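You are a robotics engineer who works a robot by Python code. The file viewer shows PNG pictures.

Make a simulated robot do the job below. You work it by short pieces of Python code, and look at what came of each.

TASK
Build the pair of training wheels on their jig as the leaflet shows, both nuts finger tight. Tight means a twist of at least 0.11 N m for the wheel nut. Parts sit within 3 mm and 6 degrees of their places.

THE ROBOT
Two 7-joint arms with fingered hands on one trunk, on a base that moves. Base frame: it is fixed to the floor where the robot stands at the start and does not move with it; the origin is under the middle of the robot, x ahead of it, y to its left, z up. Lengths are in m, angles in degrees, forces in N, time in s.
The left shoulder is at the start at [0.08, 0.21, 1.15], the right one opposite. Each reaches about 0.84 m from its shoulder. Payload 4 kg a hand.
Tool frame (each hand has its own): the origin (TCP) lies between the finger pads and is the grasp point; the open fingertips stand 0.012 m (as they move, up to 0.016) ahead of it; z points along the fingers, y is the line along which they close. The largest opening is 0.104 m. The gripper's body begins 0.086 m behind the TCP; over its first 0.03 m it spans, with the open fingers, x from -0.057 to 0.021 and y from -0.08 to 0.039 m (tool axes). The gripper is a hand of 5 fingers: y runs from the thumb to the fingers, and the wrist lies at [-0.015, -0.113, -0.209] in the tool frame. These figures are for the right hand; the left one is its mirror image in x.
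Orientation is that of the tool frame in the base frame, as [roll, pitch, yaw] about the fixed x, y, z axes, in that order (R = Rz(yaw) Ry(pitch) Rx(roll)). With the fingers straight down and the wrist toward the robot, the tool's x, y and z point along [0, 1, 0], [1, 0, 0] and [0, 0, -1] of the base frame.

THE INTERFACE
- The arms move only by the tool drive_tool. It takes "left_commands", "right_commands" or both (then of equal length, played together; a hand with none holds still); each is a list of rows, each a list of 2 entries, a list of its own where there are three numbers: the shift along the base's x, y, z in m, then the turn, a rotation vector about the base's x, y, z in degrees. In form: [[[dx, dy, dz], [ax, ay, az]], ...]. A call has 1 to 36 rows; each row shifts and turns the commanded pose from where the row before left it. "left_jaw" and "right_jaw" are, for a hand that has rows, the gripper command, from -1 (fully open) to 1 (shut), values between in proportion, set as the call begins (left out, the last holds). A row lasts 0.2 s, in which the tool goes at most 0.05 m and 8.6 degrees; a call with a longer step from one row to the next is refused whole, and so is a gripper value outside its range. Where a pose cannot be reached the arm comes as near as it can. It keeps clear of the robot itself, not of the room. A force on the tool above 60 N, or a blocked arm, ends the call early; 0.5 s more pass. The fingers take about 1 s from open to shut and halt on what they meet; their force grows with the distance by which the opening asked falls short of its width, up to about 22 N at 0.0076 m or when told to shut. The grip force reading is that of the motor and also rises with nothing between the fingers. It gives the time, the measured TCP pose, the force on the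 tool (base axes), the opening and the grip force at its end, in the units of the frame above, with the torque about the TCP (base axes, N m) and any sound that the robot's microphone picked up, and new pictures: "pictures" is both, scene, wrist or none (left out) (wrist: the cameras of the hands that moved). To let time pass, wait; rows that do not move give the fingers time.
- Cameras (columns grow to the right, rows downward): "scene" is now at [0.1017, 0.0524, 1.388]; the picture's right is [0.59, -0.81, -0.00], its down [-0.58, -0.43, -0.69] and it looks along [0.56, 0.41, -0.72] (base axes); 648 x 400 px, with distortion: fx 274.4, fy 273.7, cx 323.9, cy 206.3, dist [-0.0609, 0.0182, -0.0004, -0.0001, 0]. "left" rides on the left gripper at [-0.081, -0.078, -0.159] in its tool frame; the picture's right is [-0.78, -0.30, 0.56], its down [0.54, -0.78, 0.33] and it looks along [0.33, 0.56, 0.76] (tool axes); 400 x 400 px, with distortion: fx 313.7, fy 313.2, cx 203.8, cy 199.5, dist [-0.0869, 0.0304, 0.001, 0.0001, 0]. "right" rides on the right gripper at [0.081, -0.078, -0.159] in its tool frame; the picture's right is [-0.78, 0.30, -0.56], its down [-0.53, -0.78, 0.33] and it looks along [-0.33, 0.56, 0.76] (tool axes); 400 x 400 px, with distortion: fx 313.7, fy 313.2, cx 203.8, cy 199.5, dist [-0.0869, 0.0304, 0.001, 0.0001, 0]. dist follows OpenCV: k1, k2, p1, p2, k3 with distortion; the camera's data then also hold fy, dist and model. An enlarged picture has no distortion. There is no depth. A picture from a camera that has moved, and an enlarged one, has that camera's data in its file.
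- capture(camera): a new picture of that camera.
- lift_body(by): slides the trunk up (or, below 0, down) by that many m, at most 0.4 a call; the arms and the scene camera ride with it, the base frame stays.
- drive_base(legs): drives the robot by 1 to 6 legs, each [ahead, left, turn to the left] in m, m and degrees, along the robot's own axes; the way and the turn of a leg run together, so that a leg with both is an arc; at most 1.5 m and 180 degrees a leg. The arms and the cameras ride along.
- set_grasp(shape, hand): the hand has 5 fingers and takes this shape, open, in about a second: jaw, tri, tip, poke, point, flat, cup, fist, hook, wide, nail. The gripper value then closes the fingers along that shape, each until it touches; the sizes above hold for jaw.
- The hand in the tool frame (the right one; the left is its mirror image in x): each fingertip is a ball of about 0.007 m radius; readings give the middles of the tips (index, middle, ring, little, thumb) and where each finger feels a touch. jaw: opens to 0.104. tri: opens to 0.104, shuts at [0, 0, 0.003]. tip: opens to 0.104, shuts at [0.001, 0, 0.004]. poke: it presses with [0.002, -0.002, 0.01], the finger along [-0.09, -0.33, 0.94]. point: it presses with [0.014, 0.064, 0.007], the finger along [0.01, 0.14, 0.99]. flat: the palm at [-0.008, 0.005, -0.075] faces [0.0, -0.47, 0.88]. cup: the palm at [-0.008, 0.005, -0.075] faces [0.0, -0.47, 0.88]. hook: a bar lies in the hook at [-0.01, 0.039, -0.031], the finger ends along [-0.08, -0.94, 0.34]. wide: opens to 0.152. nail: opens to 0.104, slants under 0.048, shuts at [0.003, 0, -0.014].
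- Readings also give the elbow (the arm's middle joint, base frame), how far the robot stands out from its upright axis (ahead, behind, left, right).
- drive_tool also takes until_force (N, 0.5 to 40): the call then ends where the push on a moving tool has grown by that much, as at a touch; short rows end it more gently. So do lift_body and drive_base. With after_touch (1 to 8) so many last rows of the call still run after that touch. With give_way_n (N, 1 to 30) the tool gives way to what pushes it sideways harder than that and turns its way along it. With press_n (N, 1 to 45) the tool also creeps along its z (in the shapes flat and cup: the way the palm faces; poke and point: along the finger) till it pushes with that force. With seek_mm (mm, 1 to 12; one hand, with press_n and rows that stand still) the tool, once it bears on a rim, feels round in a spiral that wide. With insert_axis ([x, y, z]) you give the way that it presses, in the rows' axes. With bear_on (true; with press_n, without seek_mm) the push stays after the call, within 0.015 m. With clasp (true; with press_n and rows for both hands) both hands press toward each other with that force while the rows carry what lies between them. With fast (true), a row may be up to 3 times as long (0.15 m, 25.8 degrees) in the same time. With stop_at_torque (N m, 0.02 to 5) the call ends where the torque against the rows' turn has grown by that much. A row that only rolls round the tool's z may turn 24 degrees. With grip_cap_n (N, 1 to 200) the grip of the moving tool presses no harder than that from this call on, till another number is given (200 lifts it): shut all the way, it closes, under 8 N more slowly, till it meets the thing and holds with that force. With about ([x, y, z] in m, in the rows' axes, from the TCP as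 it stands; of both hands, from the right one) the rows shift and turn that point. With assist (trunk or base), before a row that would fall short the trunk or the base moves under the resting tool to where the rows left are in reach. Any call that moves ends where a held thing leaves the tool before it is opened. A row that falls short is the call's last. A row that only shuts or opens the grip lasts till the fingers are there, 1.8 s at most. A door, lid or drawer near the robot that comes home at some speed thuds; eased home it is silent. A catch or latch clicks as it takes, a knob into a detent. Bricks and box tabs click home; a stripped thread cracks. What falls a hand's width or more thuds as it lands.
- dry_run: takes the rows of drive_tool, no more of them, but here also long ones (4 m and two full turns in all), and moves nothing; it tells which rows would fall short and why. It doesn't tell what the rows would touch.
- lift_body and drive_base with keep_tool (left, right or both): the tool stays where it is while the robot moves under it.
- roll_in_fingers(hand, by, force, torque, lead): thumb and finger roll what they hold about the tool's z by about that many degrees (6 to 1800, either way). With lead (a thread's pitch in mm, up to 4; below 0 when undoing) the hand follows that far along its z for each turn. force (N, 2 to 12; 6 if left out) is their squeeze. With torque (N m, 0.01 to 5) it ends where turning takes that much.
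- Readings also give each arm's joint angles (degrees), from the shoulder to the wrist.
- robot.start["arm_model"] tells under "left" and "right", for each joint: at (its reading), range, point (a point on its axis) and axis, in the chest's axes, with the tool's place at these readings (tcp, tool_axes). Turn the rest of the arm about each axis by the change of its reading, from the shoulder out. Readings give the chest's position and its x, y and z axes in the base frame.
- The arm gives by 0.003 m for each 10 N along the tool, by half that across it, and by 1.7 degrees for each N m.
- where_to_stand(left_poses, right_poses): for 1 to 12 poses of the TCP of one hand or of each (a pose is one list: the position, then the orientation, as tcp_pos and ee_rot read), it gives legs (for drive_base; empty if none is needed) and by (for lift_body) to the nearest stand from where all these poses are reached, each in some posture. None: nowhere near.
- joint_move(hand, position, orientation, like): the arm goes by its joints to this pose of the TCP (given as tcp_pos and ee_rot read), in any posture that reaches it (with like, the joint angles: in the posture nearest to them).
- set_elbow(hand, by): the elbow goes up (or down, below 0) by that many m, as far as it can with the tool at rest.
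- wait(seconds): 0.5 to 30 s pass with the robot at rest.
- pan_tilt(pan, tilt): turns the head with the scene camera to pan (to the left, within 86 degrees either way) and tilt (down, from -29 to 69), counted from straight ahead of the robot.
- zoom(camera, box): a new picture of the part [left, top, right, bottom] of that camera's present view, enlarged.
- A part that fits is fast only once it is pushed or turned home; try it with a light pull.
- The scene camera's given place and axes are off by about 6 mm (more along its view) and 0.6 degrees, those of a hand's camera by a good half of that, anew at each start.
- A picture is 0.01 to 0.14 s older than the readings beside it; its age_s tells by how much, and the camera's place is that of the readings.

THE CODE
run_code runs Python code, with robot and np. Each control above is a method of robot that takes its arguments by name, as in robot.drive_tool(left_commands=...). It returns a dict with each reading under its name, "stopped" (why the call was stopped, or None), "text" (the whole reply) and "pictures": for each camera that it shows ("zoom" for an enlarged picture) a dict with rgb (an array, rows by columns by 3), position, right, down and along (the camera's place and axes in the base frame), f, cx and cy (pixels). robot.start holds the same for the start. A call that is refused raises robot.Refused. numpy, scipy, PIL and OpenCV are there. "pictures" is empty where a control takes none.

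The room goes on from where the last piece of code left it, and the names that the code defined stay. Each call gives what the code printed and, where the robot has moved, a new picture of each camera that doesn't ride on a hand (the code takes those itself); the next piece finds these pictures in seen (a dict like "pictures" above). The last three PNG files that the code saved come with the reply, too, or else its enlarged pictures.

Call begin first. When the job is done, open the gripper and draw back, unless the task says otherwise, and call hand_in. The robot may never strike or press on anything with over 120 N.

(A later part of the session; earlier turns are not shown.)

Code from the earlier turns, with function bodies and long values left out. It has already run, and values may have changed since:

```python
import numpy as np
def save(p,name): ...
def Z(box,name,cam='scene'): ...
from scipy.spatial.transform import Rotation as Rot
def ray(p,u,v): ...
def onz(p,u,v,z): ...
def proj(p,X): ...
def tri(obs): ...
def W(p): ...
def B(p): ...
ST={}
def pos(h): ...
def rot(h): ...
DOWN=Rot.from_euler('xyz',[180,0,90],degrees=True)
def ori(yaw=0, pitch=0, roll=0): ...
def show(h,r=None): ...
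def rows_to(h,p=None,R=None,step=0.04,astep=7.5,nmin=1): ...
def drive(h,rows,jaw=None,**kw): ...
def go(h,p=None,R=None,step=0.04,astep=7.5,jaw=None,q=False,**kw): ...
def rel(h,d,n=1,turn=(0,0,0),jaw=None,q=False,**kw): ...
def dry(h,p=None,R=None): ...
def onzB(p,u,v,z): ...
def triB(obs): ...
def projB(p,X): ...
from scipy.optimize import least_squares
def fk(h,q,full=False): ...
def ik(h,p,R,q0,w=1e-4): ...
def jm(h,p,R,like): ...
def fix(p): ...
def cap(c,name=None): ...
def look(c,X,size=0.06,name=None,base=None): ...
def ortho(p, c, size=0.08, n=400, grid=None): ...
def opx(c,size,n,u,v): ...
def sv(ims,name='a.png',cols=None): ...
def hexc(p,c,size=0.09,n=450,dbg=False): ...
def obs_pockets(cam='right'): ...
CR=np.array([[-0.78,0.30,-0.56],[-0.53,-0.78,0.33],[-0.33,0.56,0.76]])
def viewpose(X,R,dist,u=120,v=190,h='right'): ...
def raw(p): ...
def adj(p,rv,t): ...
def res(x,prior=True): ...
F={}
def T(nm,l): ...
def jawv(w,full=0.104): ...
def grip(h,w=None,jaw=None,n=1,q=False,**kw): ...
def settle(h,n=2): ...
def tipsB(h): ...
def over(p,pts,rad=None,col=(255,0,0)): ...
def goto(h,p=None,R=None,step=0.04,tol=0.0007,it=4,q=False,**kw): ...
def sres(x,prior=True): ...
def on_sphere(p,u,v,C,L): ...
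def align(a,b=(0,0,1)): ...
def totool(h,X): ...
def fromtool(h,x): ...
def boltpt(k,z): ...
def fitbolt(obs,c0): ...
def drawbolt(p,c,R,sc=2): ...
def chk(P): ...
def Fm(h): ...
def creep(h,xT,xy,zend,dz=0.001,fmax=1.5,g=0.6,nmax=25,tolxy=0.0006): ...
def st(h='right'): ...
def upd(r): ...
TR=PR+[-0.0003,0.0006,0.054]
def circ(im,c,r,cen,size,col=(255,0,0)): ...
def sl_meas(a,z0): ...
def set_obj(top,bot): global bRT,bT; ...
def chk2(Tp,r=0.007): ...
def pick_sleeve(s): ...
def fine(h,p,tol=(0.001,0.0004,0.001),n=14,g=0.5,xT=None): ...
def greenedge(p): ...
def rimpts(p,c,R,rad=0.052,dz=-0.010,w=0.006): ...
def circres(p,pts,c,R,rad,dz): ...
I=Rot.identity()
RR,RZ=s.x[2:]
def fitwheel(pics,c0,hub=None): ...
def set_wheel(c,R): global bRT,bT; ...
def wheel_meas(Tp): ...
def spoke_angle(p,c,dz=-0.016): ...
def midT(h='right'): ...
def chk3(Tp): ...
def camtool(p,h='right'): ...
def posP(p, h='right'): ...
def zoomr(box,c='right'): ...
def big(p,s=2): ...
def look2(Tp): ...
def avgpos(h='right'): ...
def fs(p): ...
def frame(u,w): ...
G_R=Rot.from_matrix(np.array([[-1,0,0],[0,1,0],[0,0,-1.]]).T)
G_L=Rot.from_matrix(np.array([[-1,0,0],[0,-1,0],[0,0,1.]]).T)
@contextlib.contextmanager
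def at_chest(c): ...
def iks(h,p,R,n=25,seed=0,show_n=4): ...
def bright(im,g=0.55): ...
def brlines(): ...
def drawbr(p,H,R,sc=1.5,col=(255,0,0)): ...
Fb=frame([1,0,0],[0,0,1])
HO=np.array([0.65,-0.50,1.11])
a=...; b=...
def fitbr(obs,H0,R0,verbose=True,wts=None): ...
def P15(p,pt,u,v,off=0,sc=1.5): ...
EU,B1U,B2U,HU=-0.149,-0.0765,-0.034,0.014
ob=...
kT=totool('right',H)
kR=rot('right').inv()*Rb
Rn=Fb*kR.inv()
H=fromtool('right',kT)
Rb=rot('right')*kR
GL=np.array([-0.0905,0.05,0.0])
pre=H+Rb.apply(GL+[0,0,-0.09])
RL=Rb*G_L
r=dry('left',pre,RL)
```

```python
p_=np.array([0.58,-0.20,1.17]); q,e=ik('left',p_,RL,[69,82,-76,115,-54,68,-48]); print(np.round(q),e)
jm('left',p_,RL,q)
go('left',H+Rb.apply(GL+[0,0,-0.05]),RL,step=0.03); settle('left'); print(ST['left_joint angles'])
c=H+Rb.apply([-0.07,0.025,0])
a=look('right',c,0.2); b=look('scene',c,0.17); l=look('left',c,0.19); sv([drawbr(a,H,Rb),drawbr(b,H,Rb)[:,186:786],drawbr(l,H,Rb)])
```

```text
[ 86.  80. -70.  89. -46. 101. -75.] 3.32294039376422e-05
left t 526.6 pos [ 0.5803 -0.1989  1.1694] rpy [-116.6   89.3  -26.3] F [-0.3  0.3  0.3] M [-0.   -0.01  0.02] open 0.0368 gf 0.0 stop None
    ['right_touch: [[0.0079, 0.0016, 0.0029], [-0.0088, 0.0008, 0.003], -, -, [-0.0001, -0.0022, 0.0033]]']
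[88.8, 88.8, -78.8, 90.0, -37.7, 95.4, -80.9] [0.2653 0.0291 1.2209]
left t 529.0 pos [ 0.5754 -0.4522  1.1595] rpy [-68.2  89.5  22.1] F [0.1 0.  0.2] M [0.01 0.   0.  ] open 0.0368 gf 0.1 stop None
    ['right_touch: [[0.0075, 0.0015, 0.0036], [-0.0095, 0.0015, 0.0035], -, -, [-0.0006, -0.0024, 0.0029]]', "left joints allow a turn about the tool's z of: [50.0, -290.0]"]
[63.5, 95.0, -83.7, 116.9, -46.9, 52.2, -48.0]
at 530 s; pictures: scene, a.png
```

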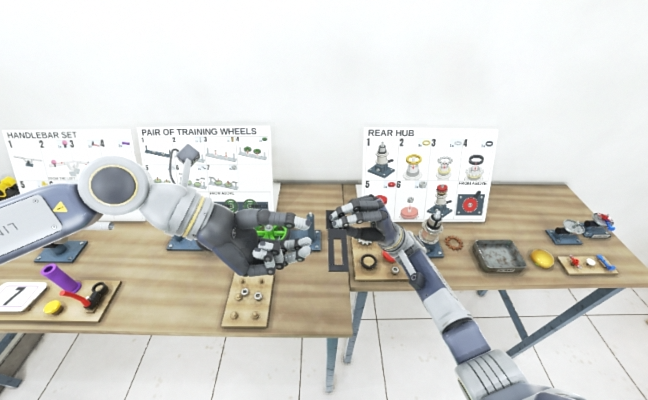

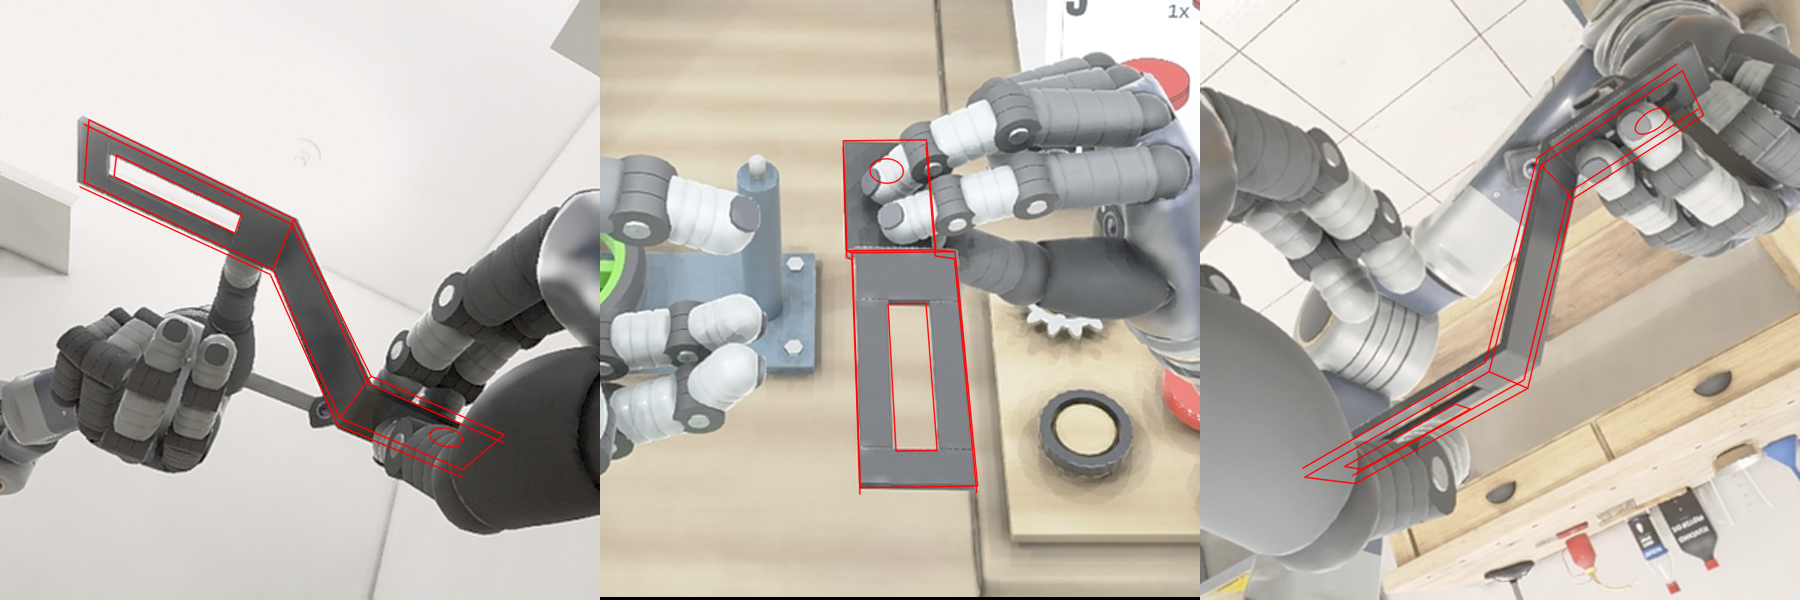

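```python
tg=H+Rb.apply([-0.0915,0.05,-0.004])
P=avgpos('left'); r=rel('left',tg-P,8,until_force=3); print(avgpos('left'),tg)
b0=look('scene',c,0.17)
r=grip('left',jaw=1,grip_cap_n=20,n=3); show('right')
b=look('scene',c,0.17); a=look('right',c,0.2); sv([drawbr(b0,H,Rb)[:,186:786],drawbr(b,H,Rb)[:,186:786],drawbr(a,H,Rb)])
```

```text
left t 532.3 pos [ 0.5759 -0.4951  1.1598] rpy [ 45.   89.9 135.3] F [ 0.6  0.1 -0.4] M [0.02 0.   0.  ] open 0.0368 gf 0.1 stop None
    ['right_touch: [[0.0083, 0.0008, 0.0032], [-0.0081, 0.0013, 0.0033], -, -, [0.0, -0.0019, 0.0024]]', "left joints allow a turn about the tool's z of: [0.0, -250.0]"]
[ 0.5751 -0.4955  1.1607] [ 0.575  -0.4959  1.1593]
left t 535.7 pos [ 0.5747 -0.495   1.1611] rpy [ 0.  89.8 90.2] F [-0.1 -0.  -0.7] M [ 0.03 -0.05 -0.04] open 0.0001 gf 19.7 stop None
    ['left_mean force: [0.07, 0.01, -0.13]', 'left_touch: [[-0.0094, 0.0021, 0.0025], [0.0074, 0.0005, 0.0035], -, -, [0.0, -0.0023, 0.0024]]', 'right_mean force: [-0.13, -0.11, -0.92]', 'right_touch: [[0.0099, 0.0012, 0.0029], [-0.0096, 0.0001, 0.0029], -, -, [0.0006, -0.0025, 0.0028]]', "left joints allow a turn about the tool's z of: [0.0, -250.0]"]
   tips [[-0.0084, 0.0056, 0.0032], [0.0077, 0.005, 0.0037], [0.0261, -0.0064, -0.0633], [0.0362, -0.0069, -0.068], [0.0001, -0.0074, 0.0019]]
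right t 535.7 pos [ 0.6502 -0.5067  1.1047] rpy [179.  -78.4 -76.8] F [-0.9 -0.  -1.6] M [-0.03 -0.04  0.02] open 0.0001 gf 19.9 stop None
at 536 s; pictures: scene, a.png
```

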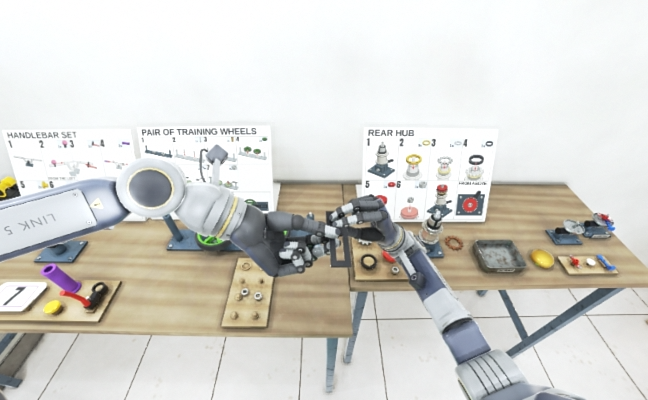

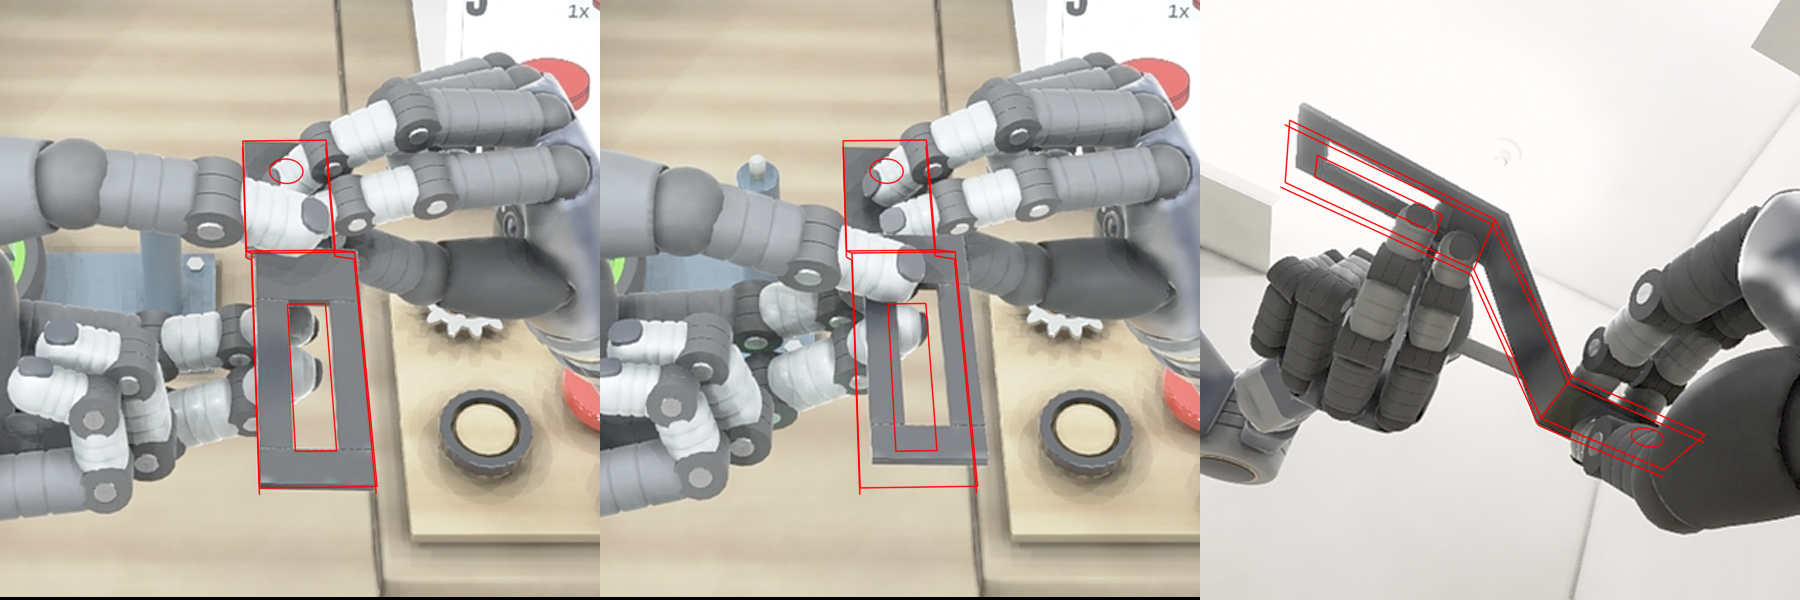

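```python
grip('right',0.036,n=2,q=True); st('left')
rel('right',[0.005,-0.06,0],4,q=True); st('left'); print(ST['left_fingertips'])
a=look('right',c,0.2); b=look('scene',c,0.17); l=look('left',c,0.16); sv([drawbr(a,H,Rb),drawbr(b,H,Rb)[:,186:786],drawbr(l,H,Rb)])
```

```text
[ 0.5747 -0.495   1.1609] F [ 0.   0.1 -0.5] touch [[-0.009, 0.004, 0.0036], [0.0088, -0.0009, 0.0039], None, None, [0.0007, -0.002, 0.0017]]
[ 0.5747 -0.4952  1.161 ] F [ 0.1  0.2 -0. ] touch [[-0.0091, 0.0025, 0.0032], [0.0089, -0.001, 0.0044], None, None, [0.0008, -0.002, 0.0027]]
[[-0.0087, 0.007, 0.0028], [0.0098, 0.0033, 0.0048], [0.0251, -0.004, -0.0661], [0.0368, -0.006, -0.0698], [-0.0014, -0.0069, 0.0026]]
at 540 s; pictures: scene, a.png
```

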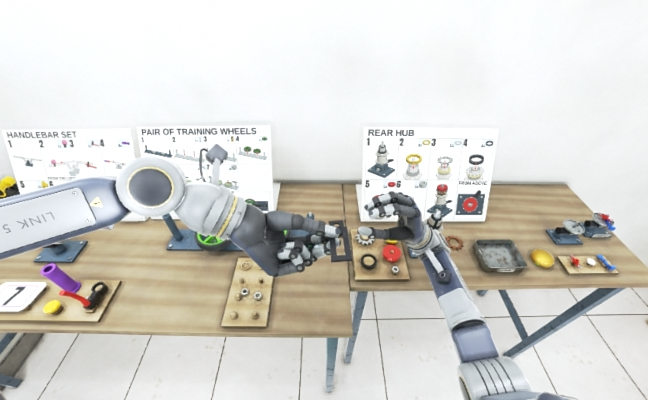

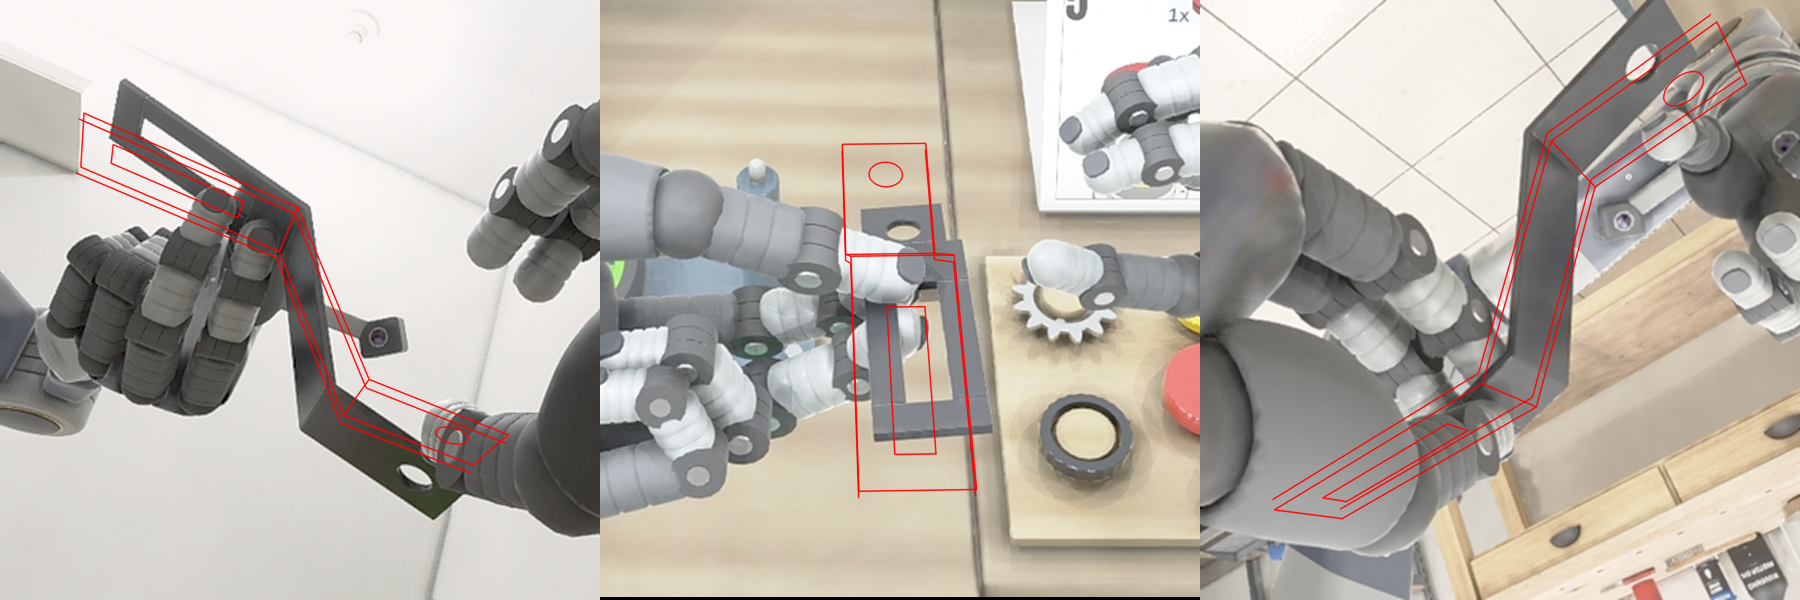

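```python
ob=[P15(a,[EU,.0495,.014],122,80),P15(a,[EU,.0485,-.014],109,139),P15(a,[B1U+.0007,.0515,.014],311,207),P15(a,[B2U-.0007,-.0015,-.014],300,428),P15(a,[HU,-.0015,-.014],433,519),P15(a,[0,-.0015,0],413,476),
    P15(b,[EU,.0515,-.014],874,434,414),P15(b,[EU,.0515,.014],992,426,414),P15(b,[B1U+.0007,.0515,.014],962,240,414),P15(b,[HU,.0015,-.014],861,208,414),P15(b,[HU,.0015,.014],941,204,414),P15(b,[0,.0015,0],903,229,414)]
H,Rb=fitbr(ob,H,Rb)
kT=totool('left',H); kR=rot('left').inv()*Rb
l0=zoomr([110,120,330,340],'left')
go('right',[0.62,-0.72,1.11],step=0.03,q=True); upd(robot.wait(seconds=2))
l1=zoomr([110,120,330,340],'left')
sv([drawbr(a,H,Rb),drawbr(b,H,Rb)[:,186:786],drawbr(l,H,Rb)],'a.png'); sv([bright(l0),bright(l1)],'b.png'); print(kT)
```

```text
res [ 1.   1.   0.9  0.8  0.2 -0.3  0.7  0.3 -0.5 -0.9 -0.3 -0.7  0.1  0.7  0.6  0.3  0.2  0.2 -0.6  0.6  0.2 -0.4  0.1  0.5]
H [ 0.6563 -0.5056  1.0934] u [ 0.9743  0.0164 -0.2248] w [0.2227 0.0822 0.9714]
[-0.0816  0.0674  0.0111]
at 544 s; pictures: scene, a.png, b.png
```

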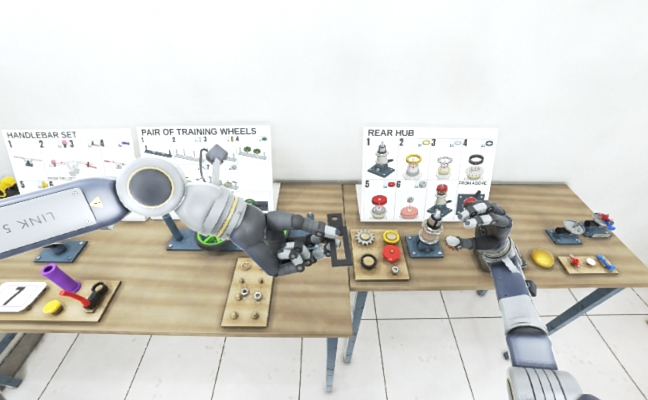

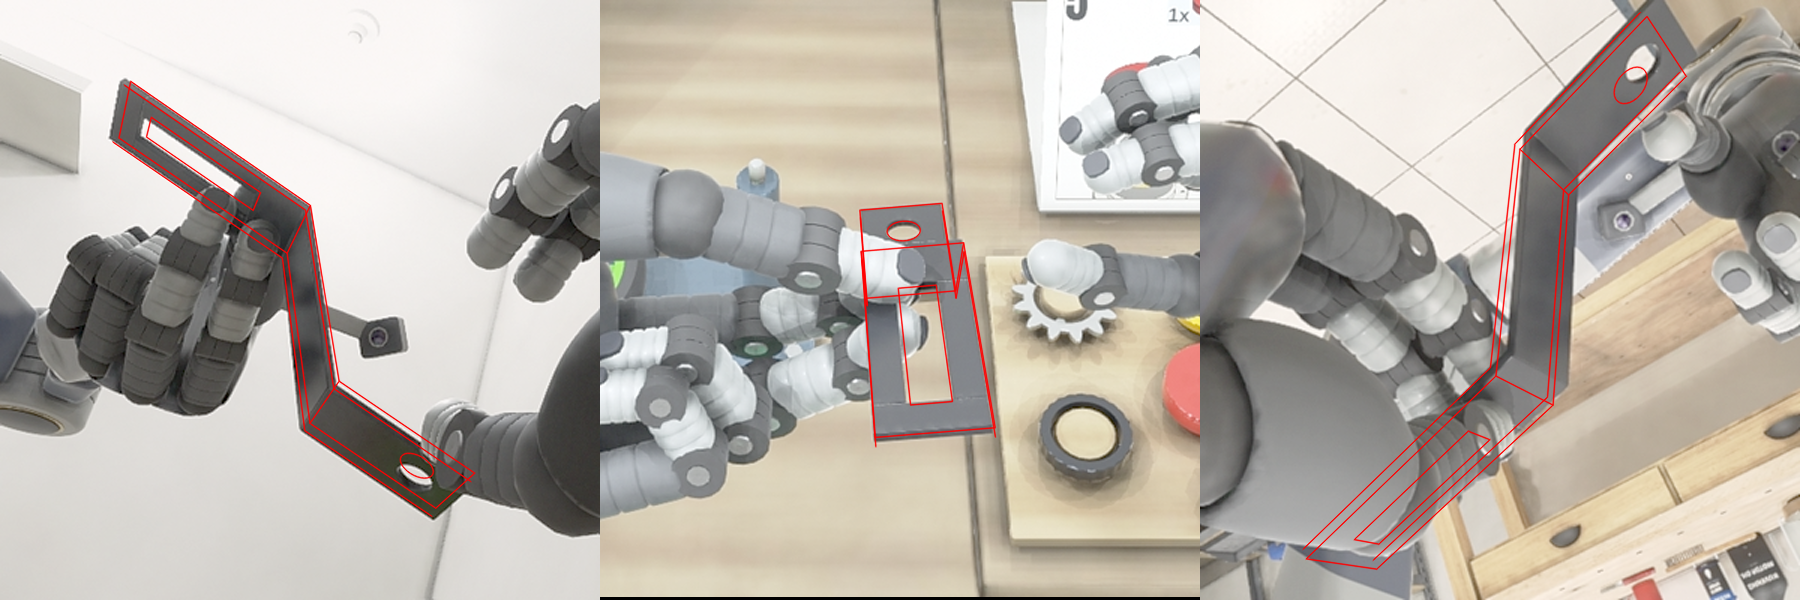

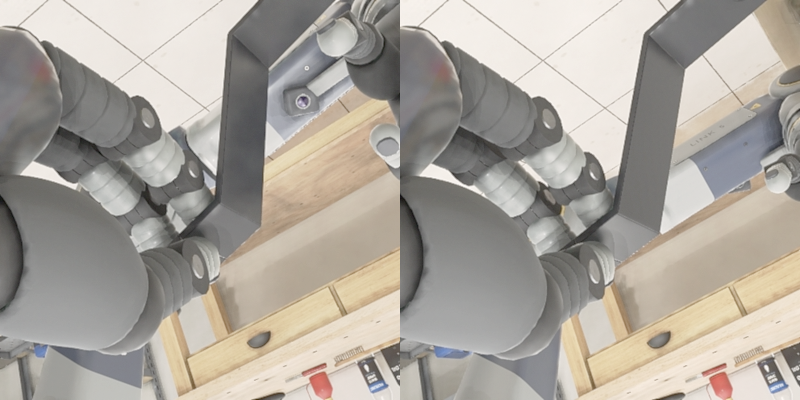

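```python
ims=[]
for i in range(3):
    st('left'); print(ST['left_fingertips'][0],ST['left_fingertips'][1],ST['left_fingertips'][4],ST['left_finger_force']); ims.append(bright(zoomr([110,120,330,340],'left')))
b=look('scene',c,0.17); sv(ims+[drawbr(b,H,Rb)[:,186:786]])
```

```text
[ 0.5748 -0.4956  1.161 ] F [-0.1  0.1 -0.1] touch [[-0.0078, 0.0019, 0.0029], [0.0102, 0.0, 0.0038], None, None, [0.0025, -0.0035, 0.0011]]
[-0.0078, 0.0063, 0.003] [0.0105, 0.0035, 0.0038] [0.0017, -0.0067, 0.0025] 20.1
[ 0.5748 -0.4956  1.1609] F [ 0.2 -0.2 -0.1] touch [[-0.0074, 0.0022, 0.0034], [0.0082, -0.0017, 0.0038], None, None, [0.0013, -0.0028, 0.0032]]
[-0.0078, 0.0063, 0.003] [0.0092, 0.0038, 0.0039] [0.0005, -0.0082, 0.0017] 20.6
[ 0.5748 -0.4956  1.161 ] F [-0.3  0.3  0.2] touch [[-0.0083, 0.0015, 0.0026], [0.0101, -0.0004, 0.0037], None, None, [0.0021, -0.0031, 0.0031]]
[-0.0078, 0.0063, 0.003] [0.0098, 0.0042, 0.0045] [0.0009, -0.0071, 0.0019] 20.4
at 546 s; pictures: scene
```

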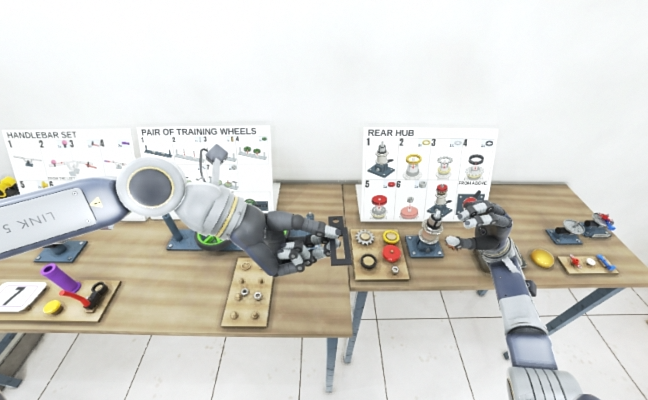

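```python
sv(ims+[drawbr(b,H,Rb)[:,186:786]],'c.png')
```

```text
at 546 s; pictures: none, as the robot has not moved
```

```python
sv(ims+[drawbr(b,H,Rb)[:,186:786]],'c.png',2)
```

```text
at 546 s; pictures: c.png
```

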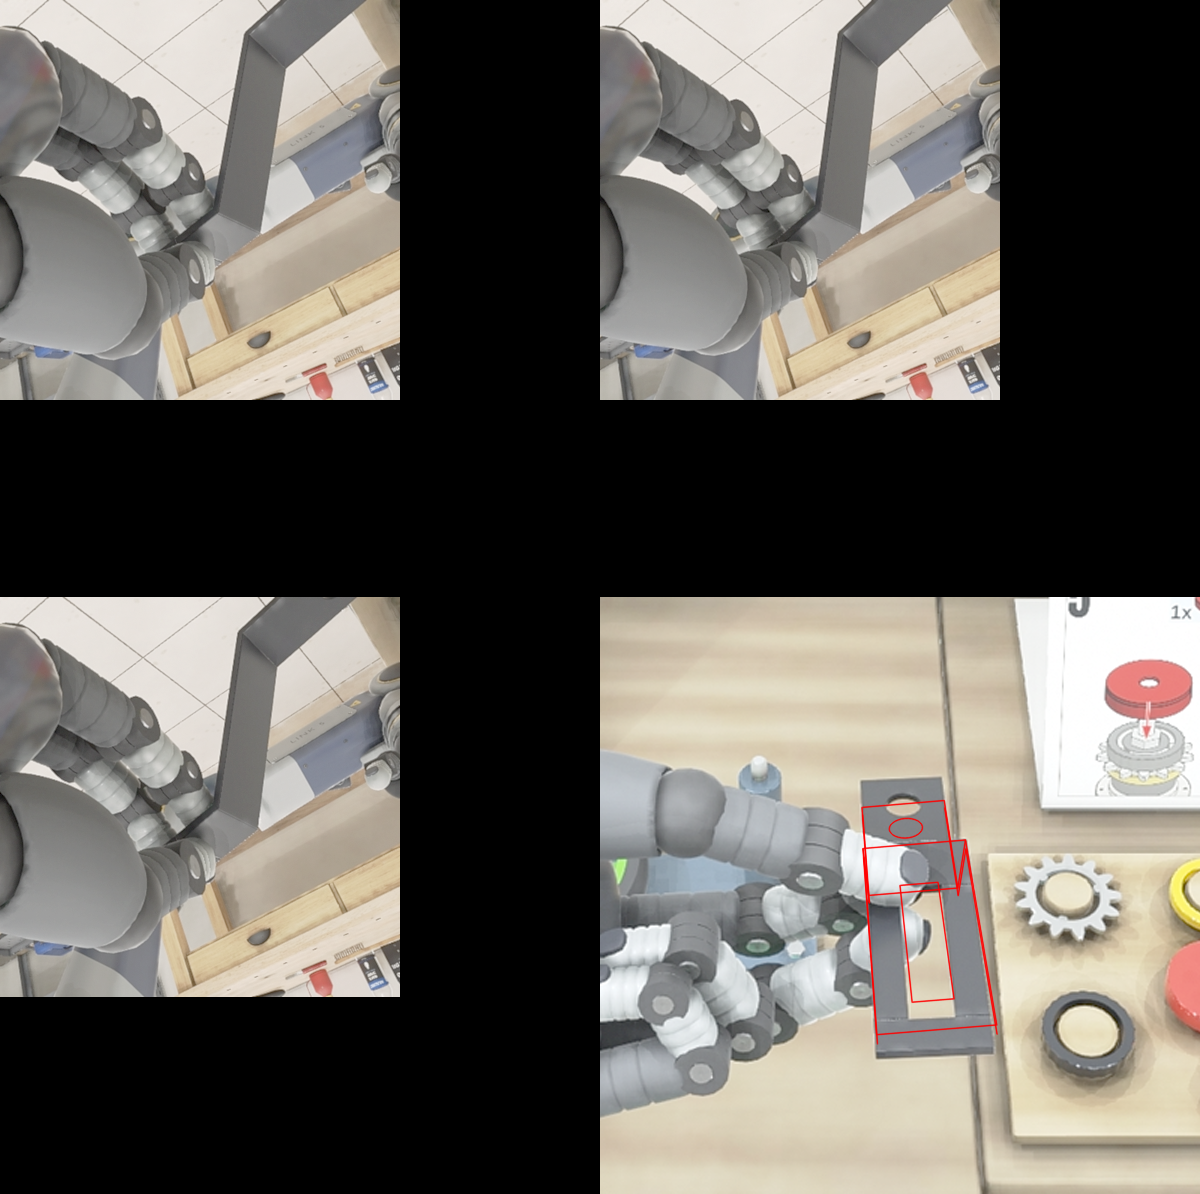

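```python
Rb=Rot.from_rotvec([0,-4.5,0],degrees=True)*Rb; piv=fromtool('left',[0,0,0.003]); H=piv+Rot.from_rotvec([0,-4.5,0],degrees=True).apply(H-piv)
kT=totool('left',H); kR=rot('left').inv()*Rb
go('right',[0.55,-0.85,1.10],step=0.03,q=True)
FR=frame([0,1,0],[0,0,1]); Rn=FR*kR.inv()
tg=np.array([0.76,-0.323,0.99])-Rn.apply(kT); print(tg)
r=dry('left',tg,Rn); iks('left',tg,Rn,12)
```

```text
[ 0.7525 -0.4175  1.0383]
every row is in reach
left fingertips at the last pose, as now bent (base frame): [[0.857, -0.044, 1.034], [0.866, -0.06, 1.033], [0.81, -0.104, 1.044], [0.811, -0.116, 1.045], [0.862, -0.054, 1.046]]
   left 24 [-67.  32.  44. 105. 140.  79.   3.] elbow [ 0.32 -0.41  0.97] wrist [ 0.55 -0.45  1.17]
   left 22 [  14.  102. -116.  105. -135.   74.  102.] elbow [ 0.56 -0.18  1.31] wrist [ 0.55 -0.45  1.17]
   left 18 [  15.   44.  -66.  105.   -1.  -97. -131.] elbow [ 0.47 -0.2   1.02] wrist [ 0.55 -0.45  1.17]
   left 17 [ -15.   27.  -22.  105.  -22.  -93. -155.] elbow [ 0.4  -0.29  0.96] wrist [ 0.55 -0.45  1.17]
at 546 s; pictures: scene
```

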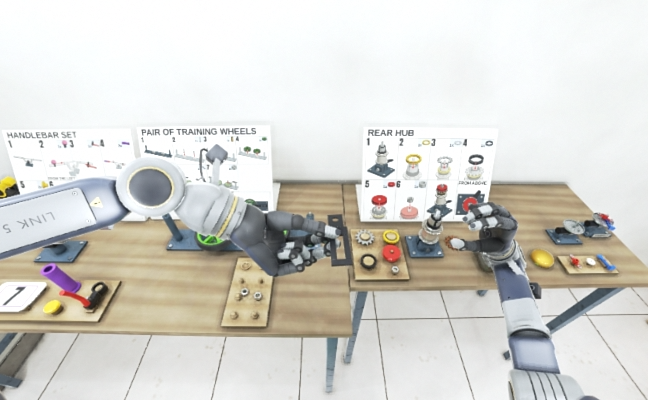

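```python
show('right'); print(ST['right_joint angles'],B(ST['right_elbow']),ST['text'][-600:])
tg2=np.array([0.849,-0.323,0.865])-Rn.apply(kT)
rows=rows_to('left',tg,Rn,0.06,10)+[[list(map(float,W((tg2-tg)/4))),[0,0,0]]]*4
print(robot.dry_run(left_commands=rows)['text'])
```

```text
right t 546.3 pos [ 0.6171 -0.7294  1.1141] rpy [179.  -78.4 -76.8] F [-0.2 -0.1 -0.3] M [-0.03  0.    0.01] open 0.0354 gf 0.0 stop None
[48.7, 36.0, -39.8, 52.4, 162.9, -115.4, -71.8] [ 0.3809 -0.8183  0.9832] int angles: [48.7, 36.0, -39.8, 52.4, 162.9, -115.4, -71.8]
right_elbow: [0.6951, -0.5758, 0.9832]
right hand out of reach, approached as far as the arm can: row 1 (row 1: joint 5, 6 at its end (1 is at the shoulder); short by 0.02 m and 0.0 degrees)
right joints allow a turn about the tool's z of: [210.0, 0.0]
trunk travel left (down, up): [-0.61, 0.23]
robot x, y, heading: [0.3854, -0.3488, 25.7]
stands out: [0.513, 0.27, 0.529, 0.48]
chest position: [0.3894, -0.3456, 1.2351]
chest axes: [[0.9021, 0.4314, -0.0022], [-0.4314, 0.9021, 0.0003], [0.0021, 0.0007, 1.0]]
head pan, tilt: [0.0, 44.9]
every row is in reach
left fingertips at the last pose, as now bent (base frame): [[0.938, -0.006, 0.909], [0.946, -0.022, 0.908], [0.89, -0.066, 0.92], [0.891, -0.078, 0.92], [0.942, -0.016, 0.921]]
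at 546 s; pictures: scene
```

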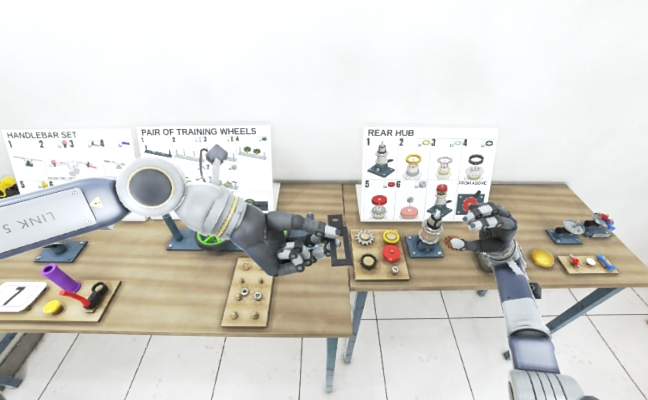

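```python
r=dry('right',[0.66,-0.80,1.08],ori(10))
go('right',[0.66,-0.80,1.08],ori(10),step=0.03); print(ST['right_joint angles'])
go('left',tg,Rn,step=0.02,astep=4); st('left'); print(ST['left_joint angles'],B(ST['left_elbow']))
def brview(extra=None):
    H=fromtool('left',kT); Rb=rot('left')*kR; c=H+Rb.apply([-0.065,0.02,0])
    b=look('scene',c,0.14); l=look('left',H+Rb.apply([-0.04,0.01,0]),0.14)
    if extra is not None: b=over(b,extra,col=(0,0,255)); l=over(l,extra,col=(0,0,255))
    sv([drawbr(b,H,Rb),drawbr(l,H,Rb)]); print('H',H); return b,l,H,Rb
b,l,H,Rb=brview([TR,F['pinR']])
```

```text
every row is in reach
right fingertips at the last pose, as now bent (base frame): [[0.954, -0.418, 1.074], [0.964, -0.432, 1.074], [0.947, -0.463, 1.134], [0.953, -0.473, 1.14], [0.917, -0.454, 1.075]]
right t 550.4 pos [ 0.6587 -0.7985  1.0754] rpy [0.  0.  9.7] F [-0.1 -0.2  0.2] M [ 0.   -0.07 -0.01] open 0.0354 gf 0.0 stop None
    ['left_touch: [[-0.0095, 0.002, 0.003], [0.0075, -0.0015, 0.0031], -, -, [0.0011, -0.0034, 0.002]]', "right joints allow a turn about the tool's z of: [90.0, -130.0]"]
[74.5, 66.6, -59.0, 111.2, 66.2, -89.7, 12.7]
left t 556.5 pos [ 0.7508 -0.4189  1.0387] rpy [-59.1  80.3 119.7] F [ 0.5 -0.5  0.2] M [-0.03  0.   -0.03] open 0.0008 gf 20.1 stop None
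    ['left_touch: [[-0.0085, 0.0021, 0.0023], [0.0077, -0.0004, 0.0034], -, -, [0.0012, -0.0021, 0.0019]]', "left joints allow a turn about the tool's z of: [90.0, -360.0]"]
[ 0.7508 -0.4192  1.0388] F [-0.4 -0.4  0.2] touch [[-0.0084, 0.0015, 0.0016], [0.0085, 0.0003, 0.0034], None, None, [0.0009, -0.0024, 0.0022]]
[19.7, 83.9, -100.3, 106.0, -147.5, 87.0, 87.2] [ 0.5533 -0.1489  1.2068]
H [ 0.7587 -0.3247  0.9906]
at 557 s; pictures: scene, a.png
```

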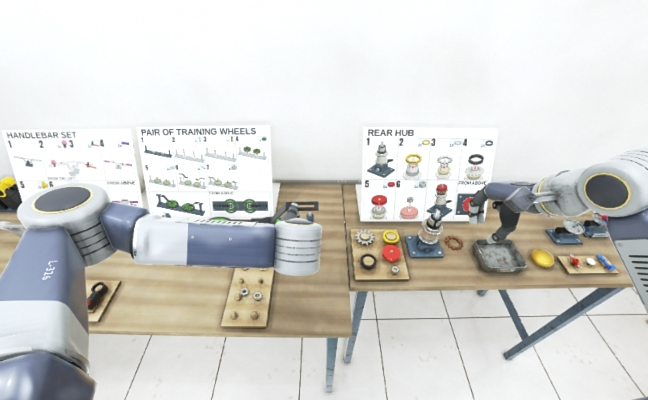

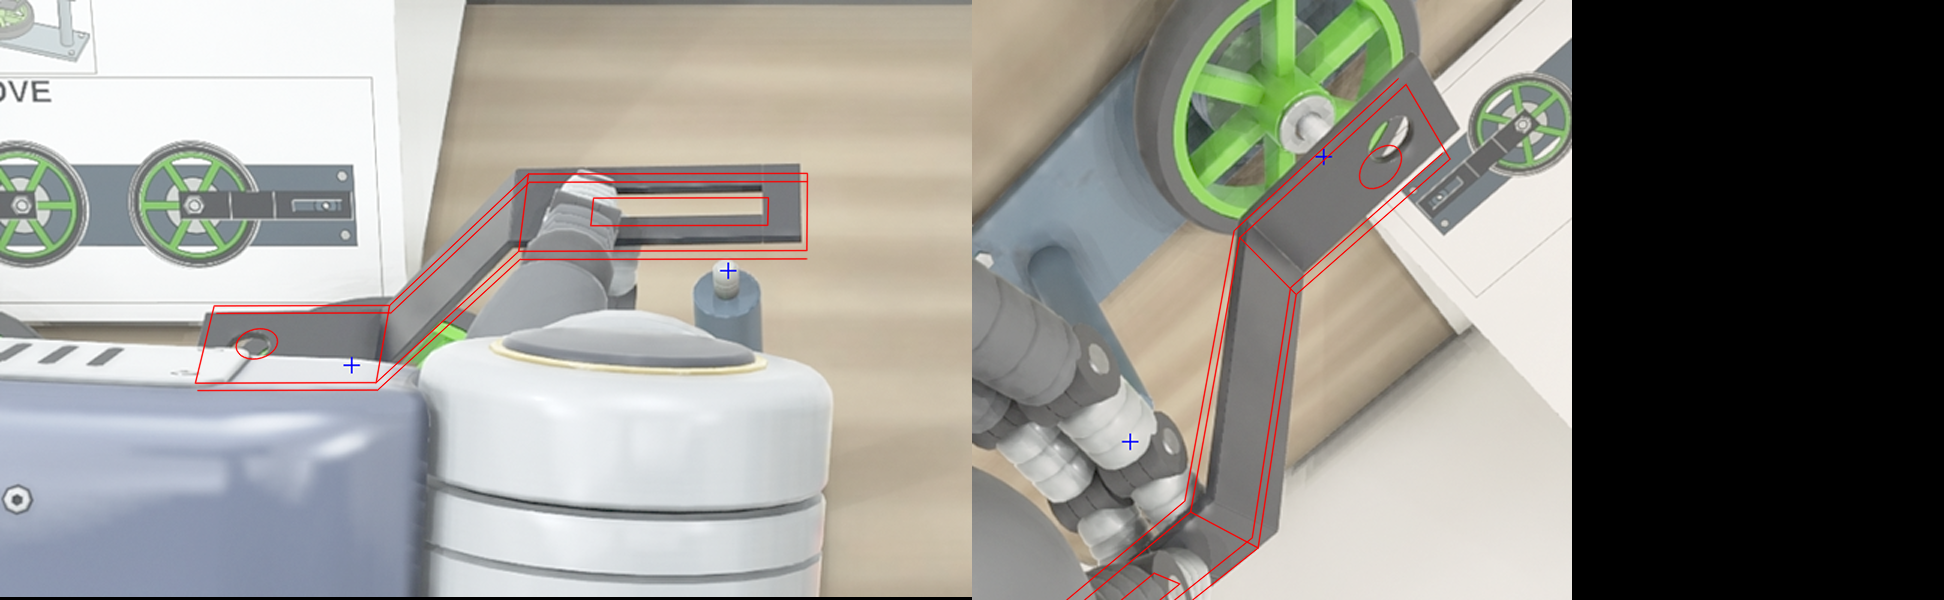

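```python
go('left',np.array([0.8475,-0.3235,0.93])-Rn.apply(kT),Rn,step=0.02,q=True)
go('left',np.array([0.8475,-0.3235,0.897])-Rn.apply(kT),Rn,step=0.008,until_force=3); st('left'); print(ST['left_joint angles'],B(ST['left_elbow']))
b,l,H,Rb=brview([TR,F['pinR'],TR-[0,0,0.018]])
```

```text
left t 560.4 pos [ 0.8401 -0.4163  0.9467] rpy [-59.1  80.3 120.4] F [ 0.5 -0.  -0.5] M [-0.04 -0.01  0.01] open 0.0008 gf 20.3 stop None
    ['left_touch: [[-0.0074, 0.0018, 0.0021], [0.0079, 0.0002, 0.0028], -, -, [0.0015, -0.002, 0.0027]]', "left joints allow a turn about the tool's z of: [120.0, -240.0]"]
[ 0.8401 -0.4163  0.9467] F [ 0.3 -0.5 -0.2] touch [[-0.0073, 0.0031, 0.001], [0.0086, -0.0007, 0.0029], None, None, [0.0009, -0.0014, 0.0025]]
[15.4, 75.6, -106.6, 81.1, -154.2, 67.8, 84.2] [ 0.5546 -0.171   1.1674]
H [ 0.8468 -0.3217  0.8985]
at 561 s; pictures: scene, a.png
```

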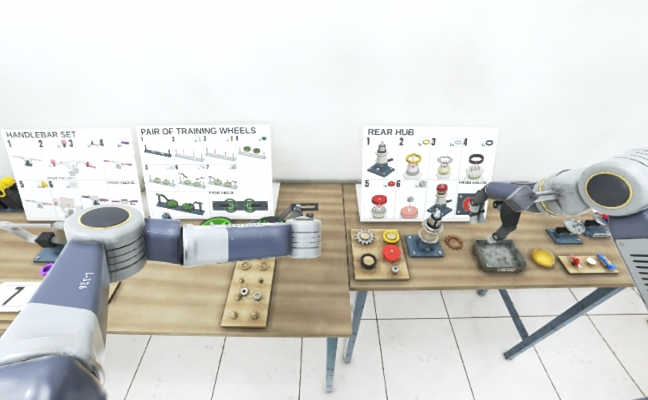

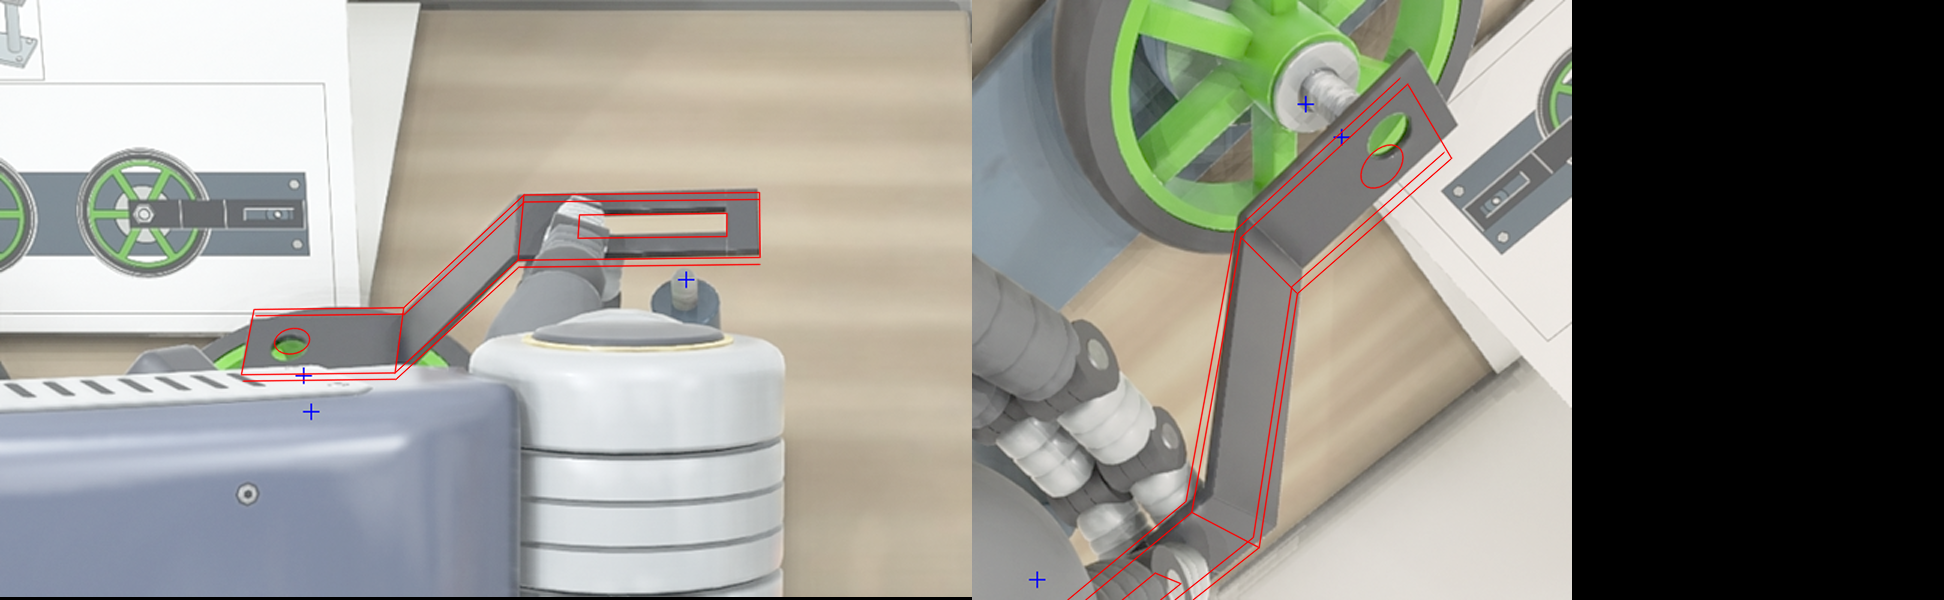

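```python
def downview(X,dist,yaw,u=105,v=230,dirn=(0.1,0,-1)):
    d=np.array([(u-203.8)/313.7,(v-199.5)/313.2,1])@CR; R0=ori(yaw); R=align(R0.apply(d),dirn)*R0
    return viewpose(X,R,dist,u,v),R
for yaw in (0,-20,20,40):
    p_,R=downview([0.849,-0.36,0.90],0.36,yaw); q,e=ik('right',p_,R,ST['right_joint angles']); print(yaw,p_,np.round((R*DOWN.inv()).as_euler('xyz',degrees=True)),np.round(q),round(e,3),fk('right',q,True)[2][5])
```

```text
0 [ 0.8436 -0.4177  1.0747] [ 8. 16.  2.] [ -9.  90. -64.  33.  60. -83.  41.] 0.0 [ 0.7925 -0.4627  1.3034]
-20 [ 0.8235 -0.4184  1.0727] [ 10.  16. -17.] [ -6.  87. -65.  45.  54. -89.  67.] 0.0 [ 0.7591 -0.4514  1.3   ]
20 [ 0.8621 -0.4104  1.0766] [ 6. 16. 21.] [-19.  95. -61.   7.  65. -78.   8.] 0.001 [ 0.8276 -0.4622  1.3069]
40 [ 0.8772 -0.3972  1.0781] [ 4. 17. 40.] [-21.  96. -60.   4.  68. -73. -14.] 0.13 [ 0.83   -0.4621  1.3036]
at 561 s; pictures: none, as the robot has not moved
```

```python
p_,R=downview([0.849,-0.36,0.90],0.36,-15)
go('right',[0.78,-0.65,1.10],R,step=0.03,q=True,until_force=None) if False else go('right',[0.78,-0.65,1.10],R,step=0.03,q=True)
r=go('right',p_,R,step=0.03); settle('left')
def topview(Tp,Pp):
    H=fromtool('left',kT); Rb=rot('left')*kR; print('H',H,'F',np.round(Fm('left'),1))
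    b0=cap('right'); a=look('right',H,0.05,base=b0); a2=look('right',H+Rb.apply([-0.07,0.025,0]),0.19,base=b0); l=look('left',H,0.06)
    sv([drawbr(over(a,[Tp],0.0049,col=(0,0,255)),H,Rb),drawbr(over(a2,[Tp,Pp],col=(0,0,255)),H,Rb),big(dict(rgb=bright(l)),1.5)]); return a,a2,l,H,Rb
a,a2,l,H,Rb=topview(TR,F['pinR'])
```

```text
right t 565.0 pos [ 0.8309 -0.4191  1.0715] rpy [  9.2  16.3 -12.4] F [-0.5  0.7 -0.4] M [ 0.01 -0.03 -0.01] open 0.0354 gf 0.1 stop None
    ['left_touch: [[-0.0076, 0.0021, 0.0012], [0.0061, 0.0001, 0.0041], -, -, [0.0012, -0.0023, 0.0022]]', "right joints allow a turn about the tool's z of: [30.0, -90.0]"]
H [ 0.8467 -0.3202  0.8963] F [-0.2  0.1 -0.1]
at 566 s; pictures: scene, a.png
```

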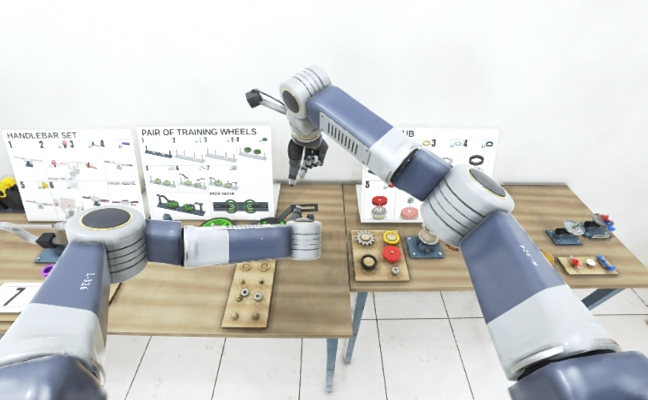

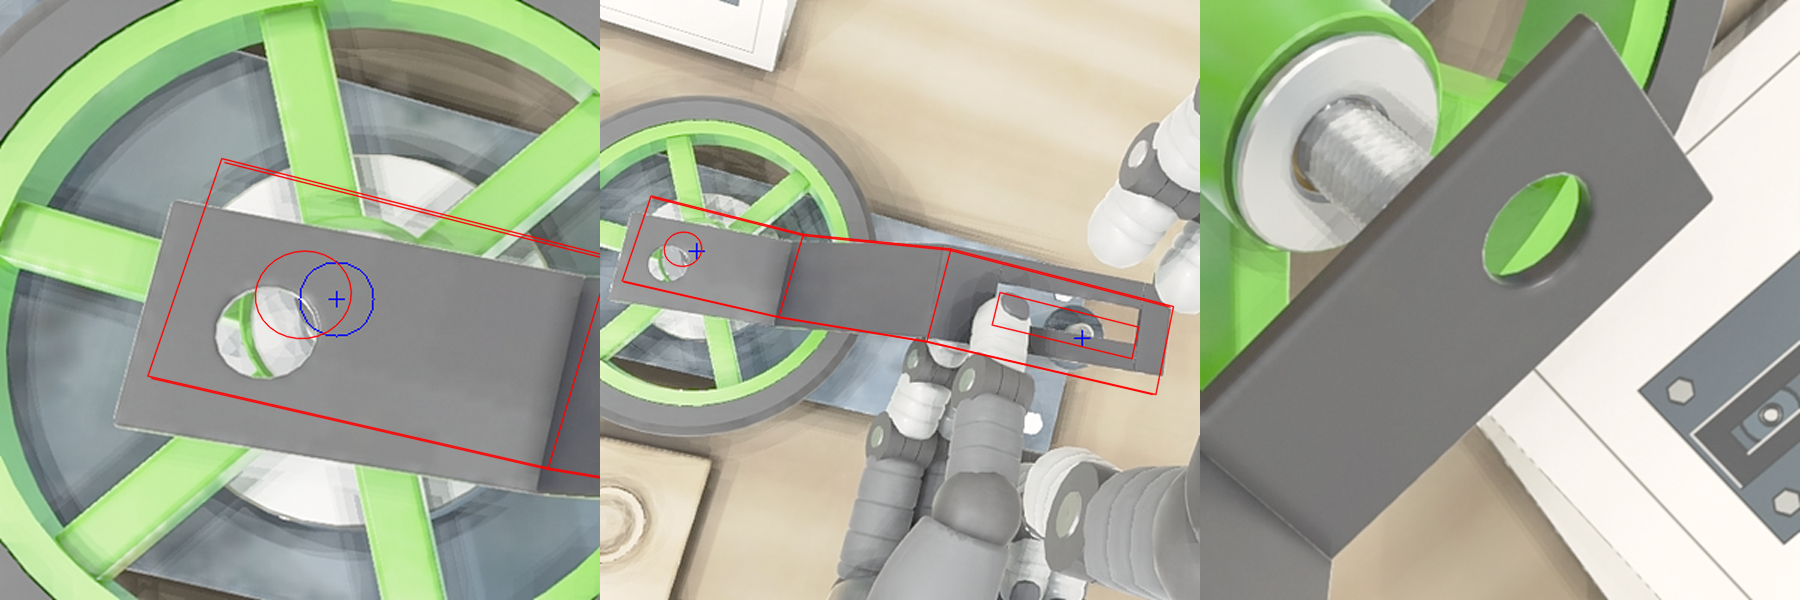

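```python
ob=[P15(a2,[HU,.0015,.014],630,211,600),P15(a2,[HU,.0015,-.014],613,300,600),P15(a2,[B1U+.0007,.0515,.014],947,243,600),P15(a2,[EU,.0515,.014],1174,289,600),P15(a2,[EU,.0515,-.014],1163,376,600),P15(a,[0,.0015,0],266,333),P15(a,[HU,.0015,.014],174,200),P15(a,[HU,.0015,-.014],113,424),
    P15(b,[0,.0015,0],289,346),P15(b,[HU,.0015,.014],253,315),P15(b,[EU,.0515,.014],758,190),P15(b,[EU,.0515,-.014],760,252),P15(b,[B1U+.0007,.0515,.014],521,196),P15(b,[B1U+.0007,.0515,-.014],517,257)]
H,Rb=fitbr(ob,H,Rb)
aw=look('right',[0.849,-0.323,0.85],0.15)
def wheel_xy(p,c):
    c=np.array(c,float)
    for it in range(2):
        q=rimpts(p,c,I,RR,RZ,0.005); s=least_squares(lambda x:circres(p,q,np.r_[x,c[2]],I,RR,RZ)*1000,c[:2],loss='soft_l1',f_scale=0.3,x_scale=0.001); c[:2]=s.x
    print('wheel',c,len(q),np.std(s.fun)); return c
wR_=wheel_xy(aw,[0.849,-0.323,0.8615]); print('pin',onzB(a2,(1081-600)/1.5,333/1.5,0.927))
sv([drawbr(a2,H,Rb),drawbr(b,H,Rb)])
```

```text
res [ 1.9  0.1  0.  -0.2  1.4  0.2  0.2  0.1  0.3  0.3  1.5 -0.1  1.3 -0.2  1.1  0.  -2.3  0.5 -3.9  0.8 -0.8  0.3  0.4 -0.1 -0.7 -0.3  0.3 -0.1]
H [ 0.841  -0.3196  0.9015] u [-0.0649  0.9967  0.0482] w [ 0.054  -0.0447  0.9975]
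wheel [ 0.8492 -0.3226  0.8615] 80 0.3209693508633197
pin [ 0.8484 -0.4471  0.927 ]
at 566 s; pictures: a.png
```

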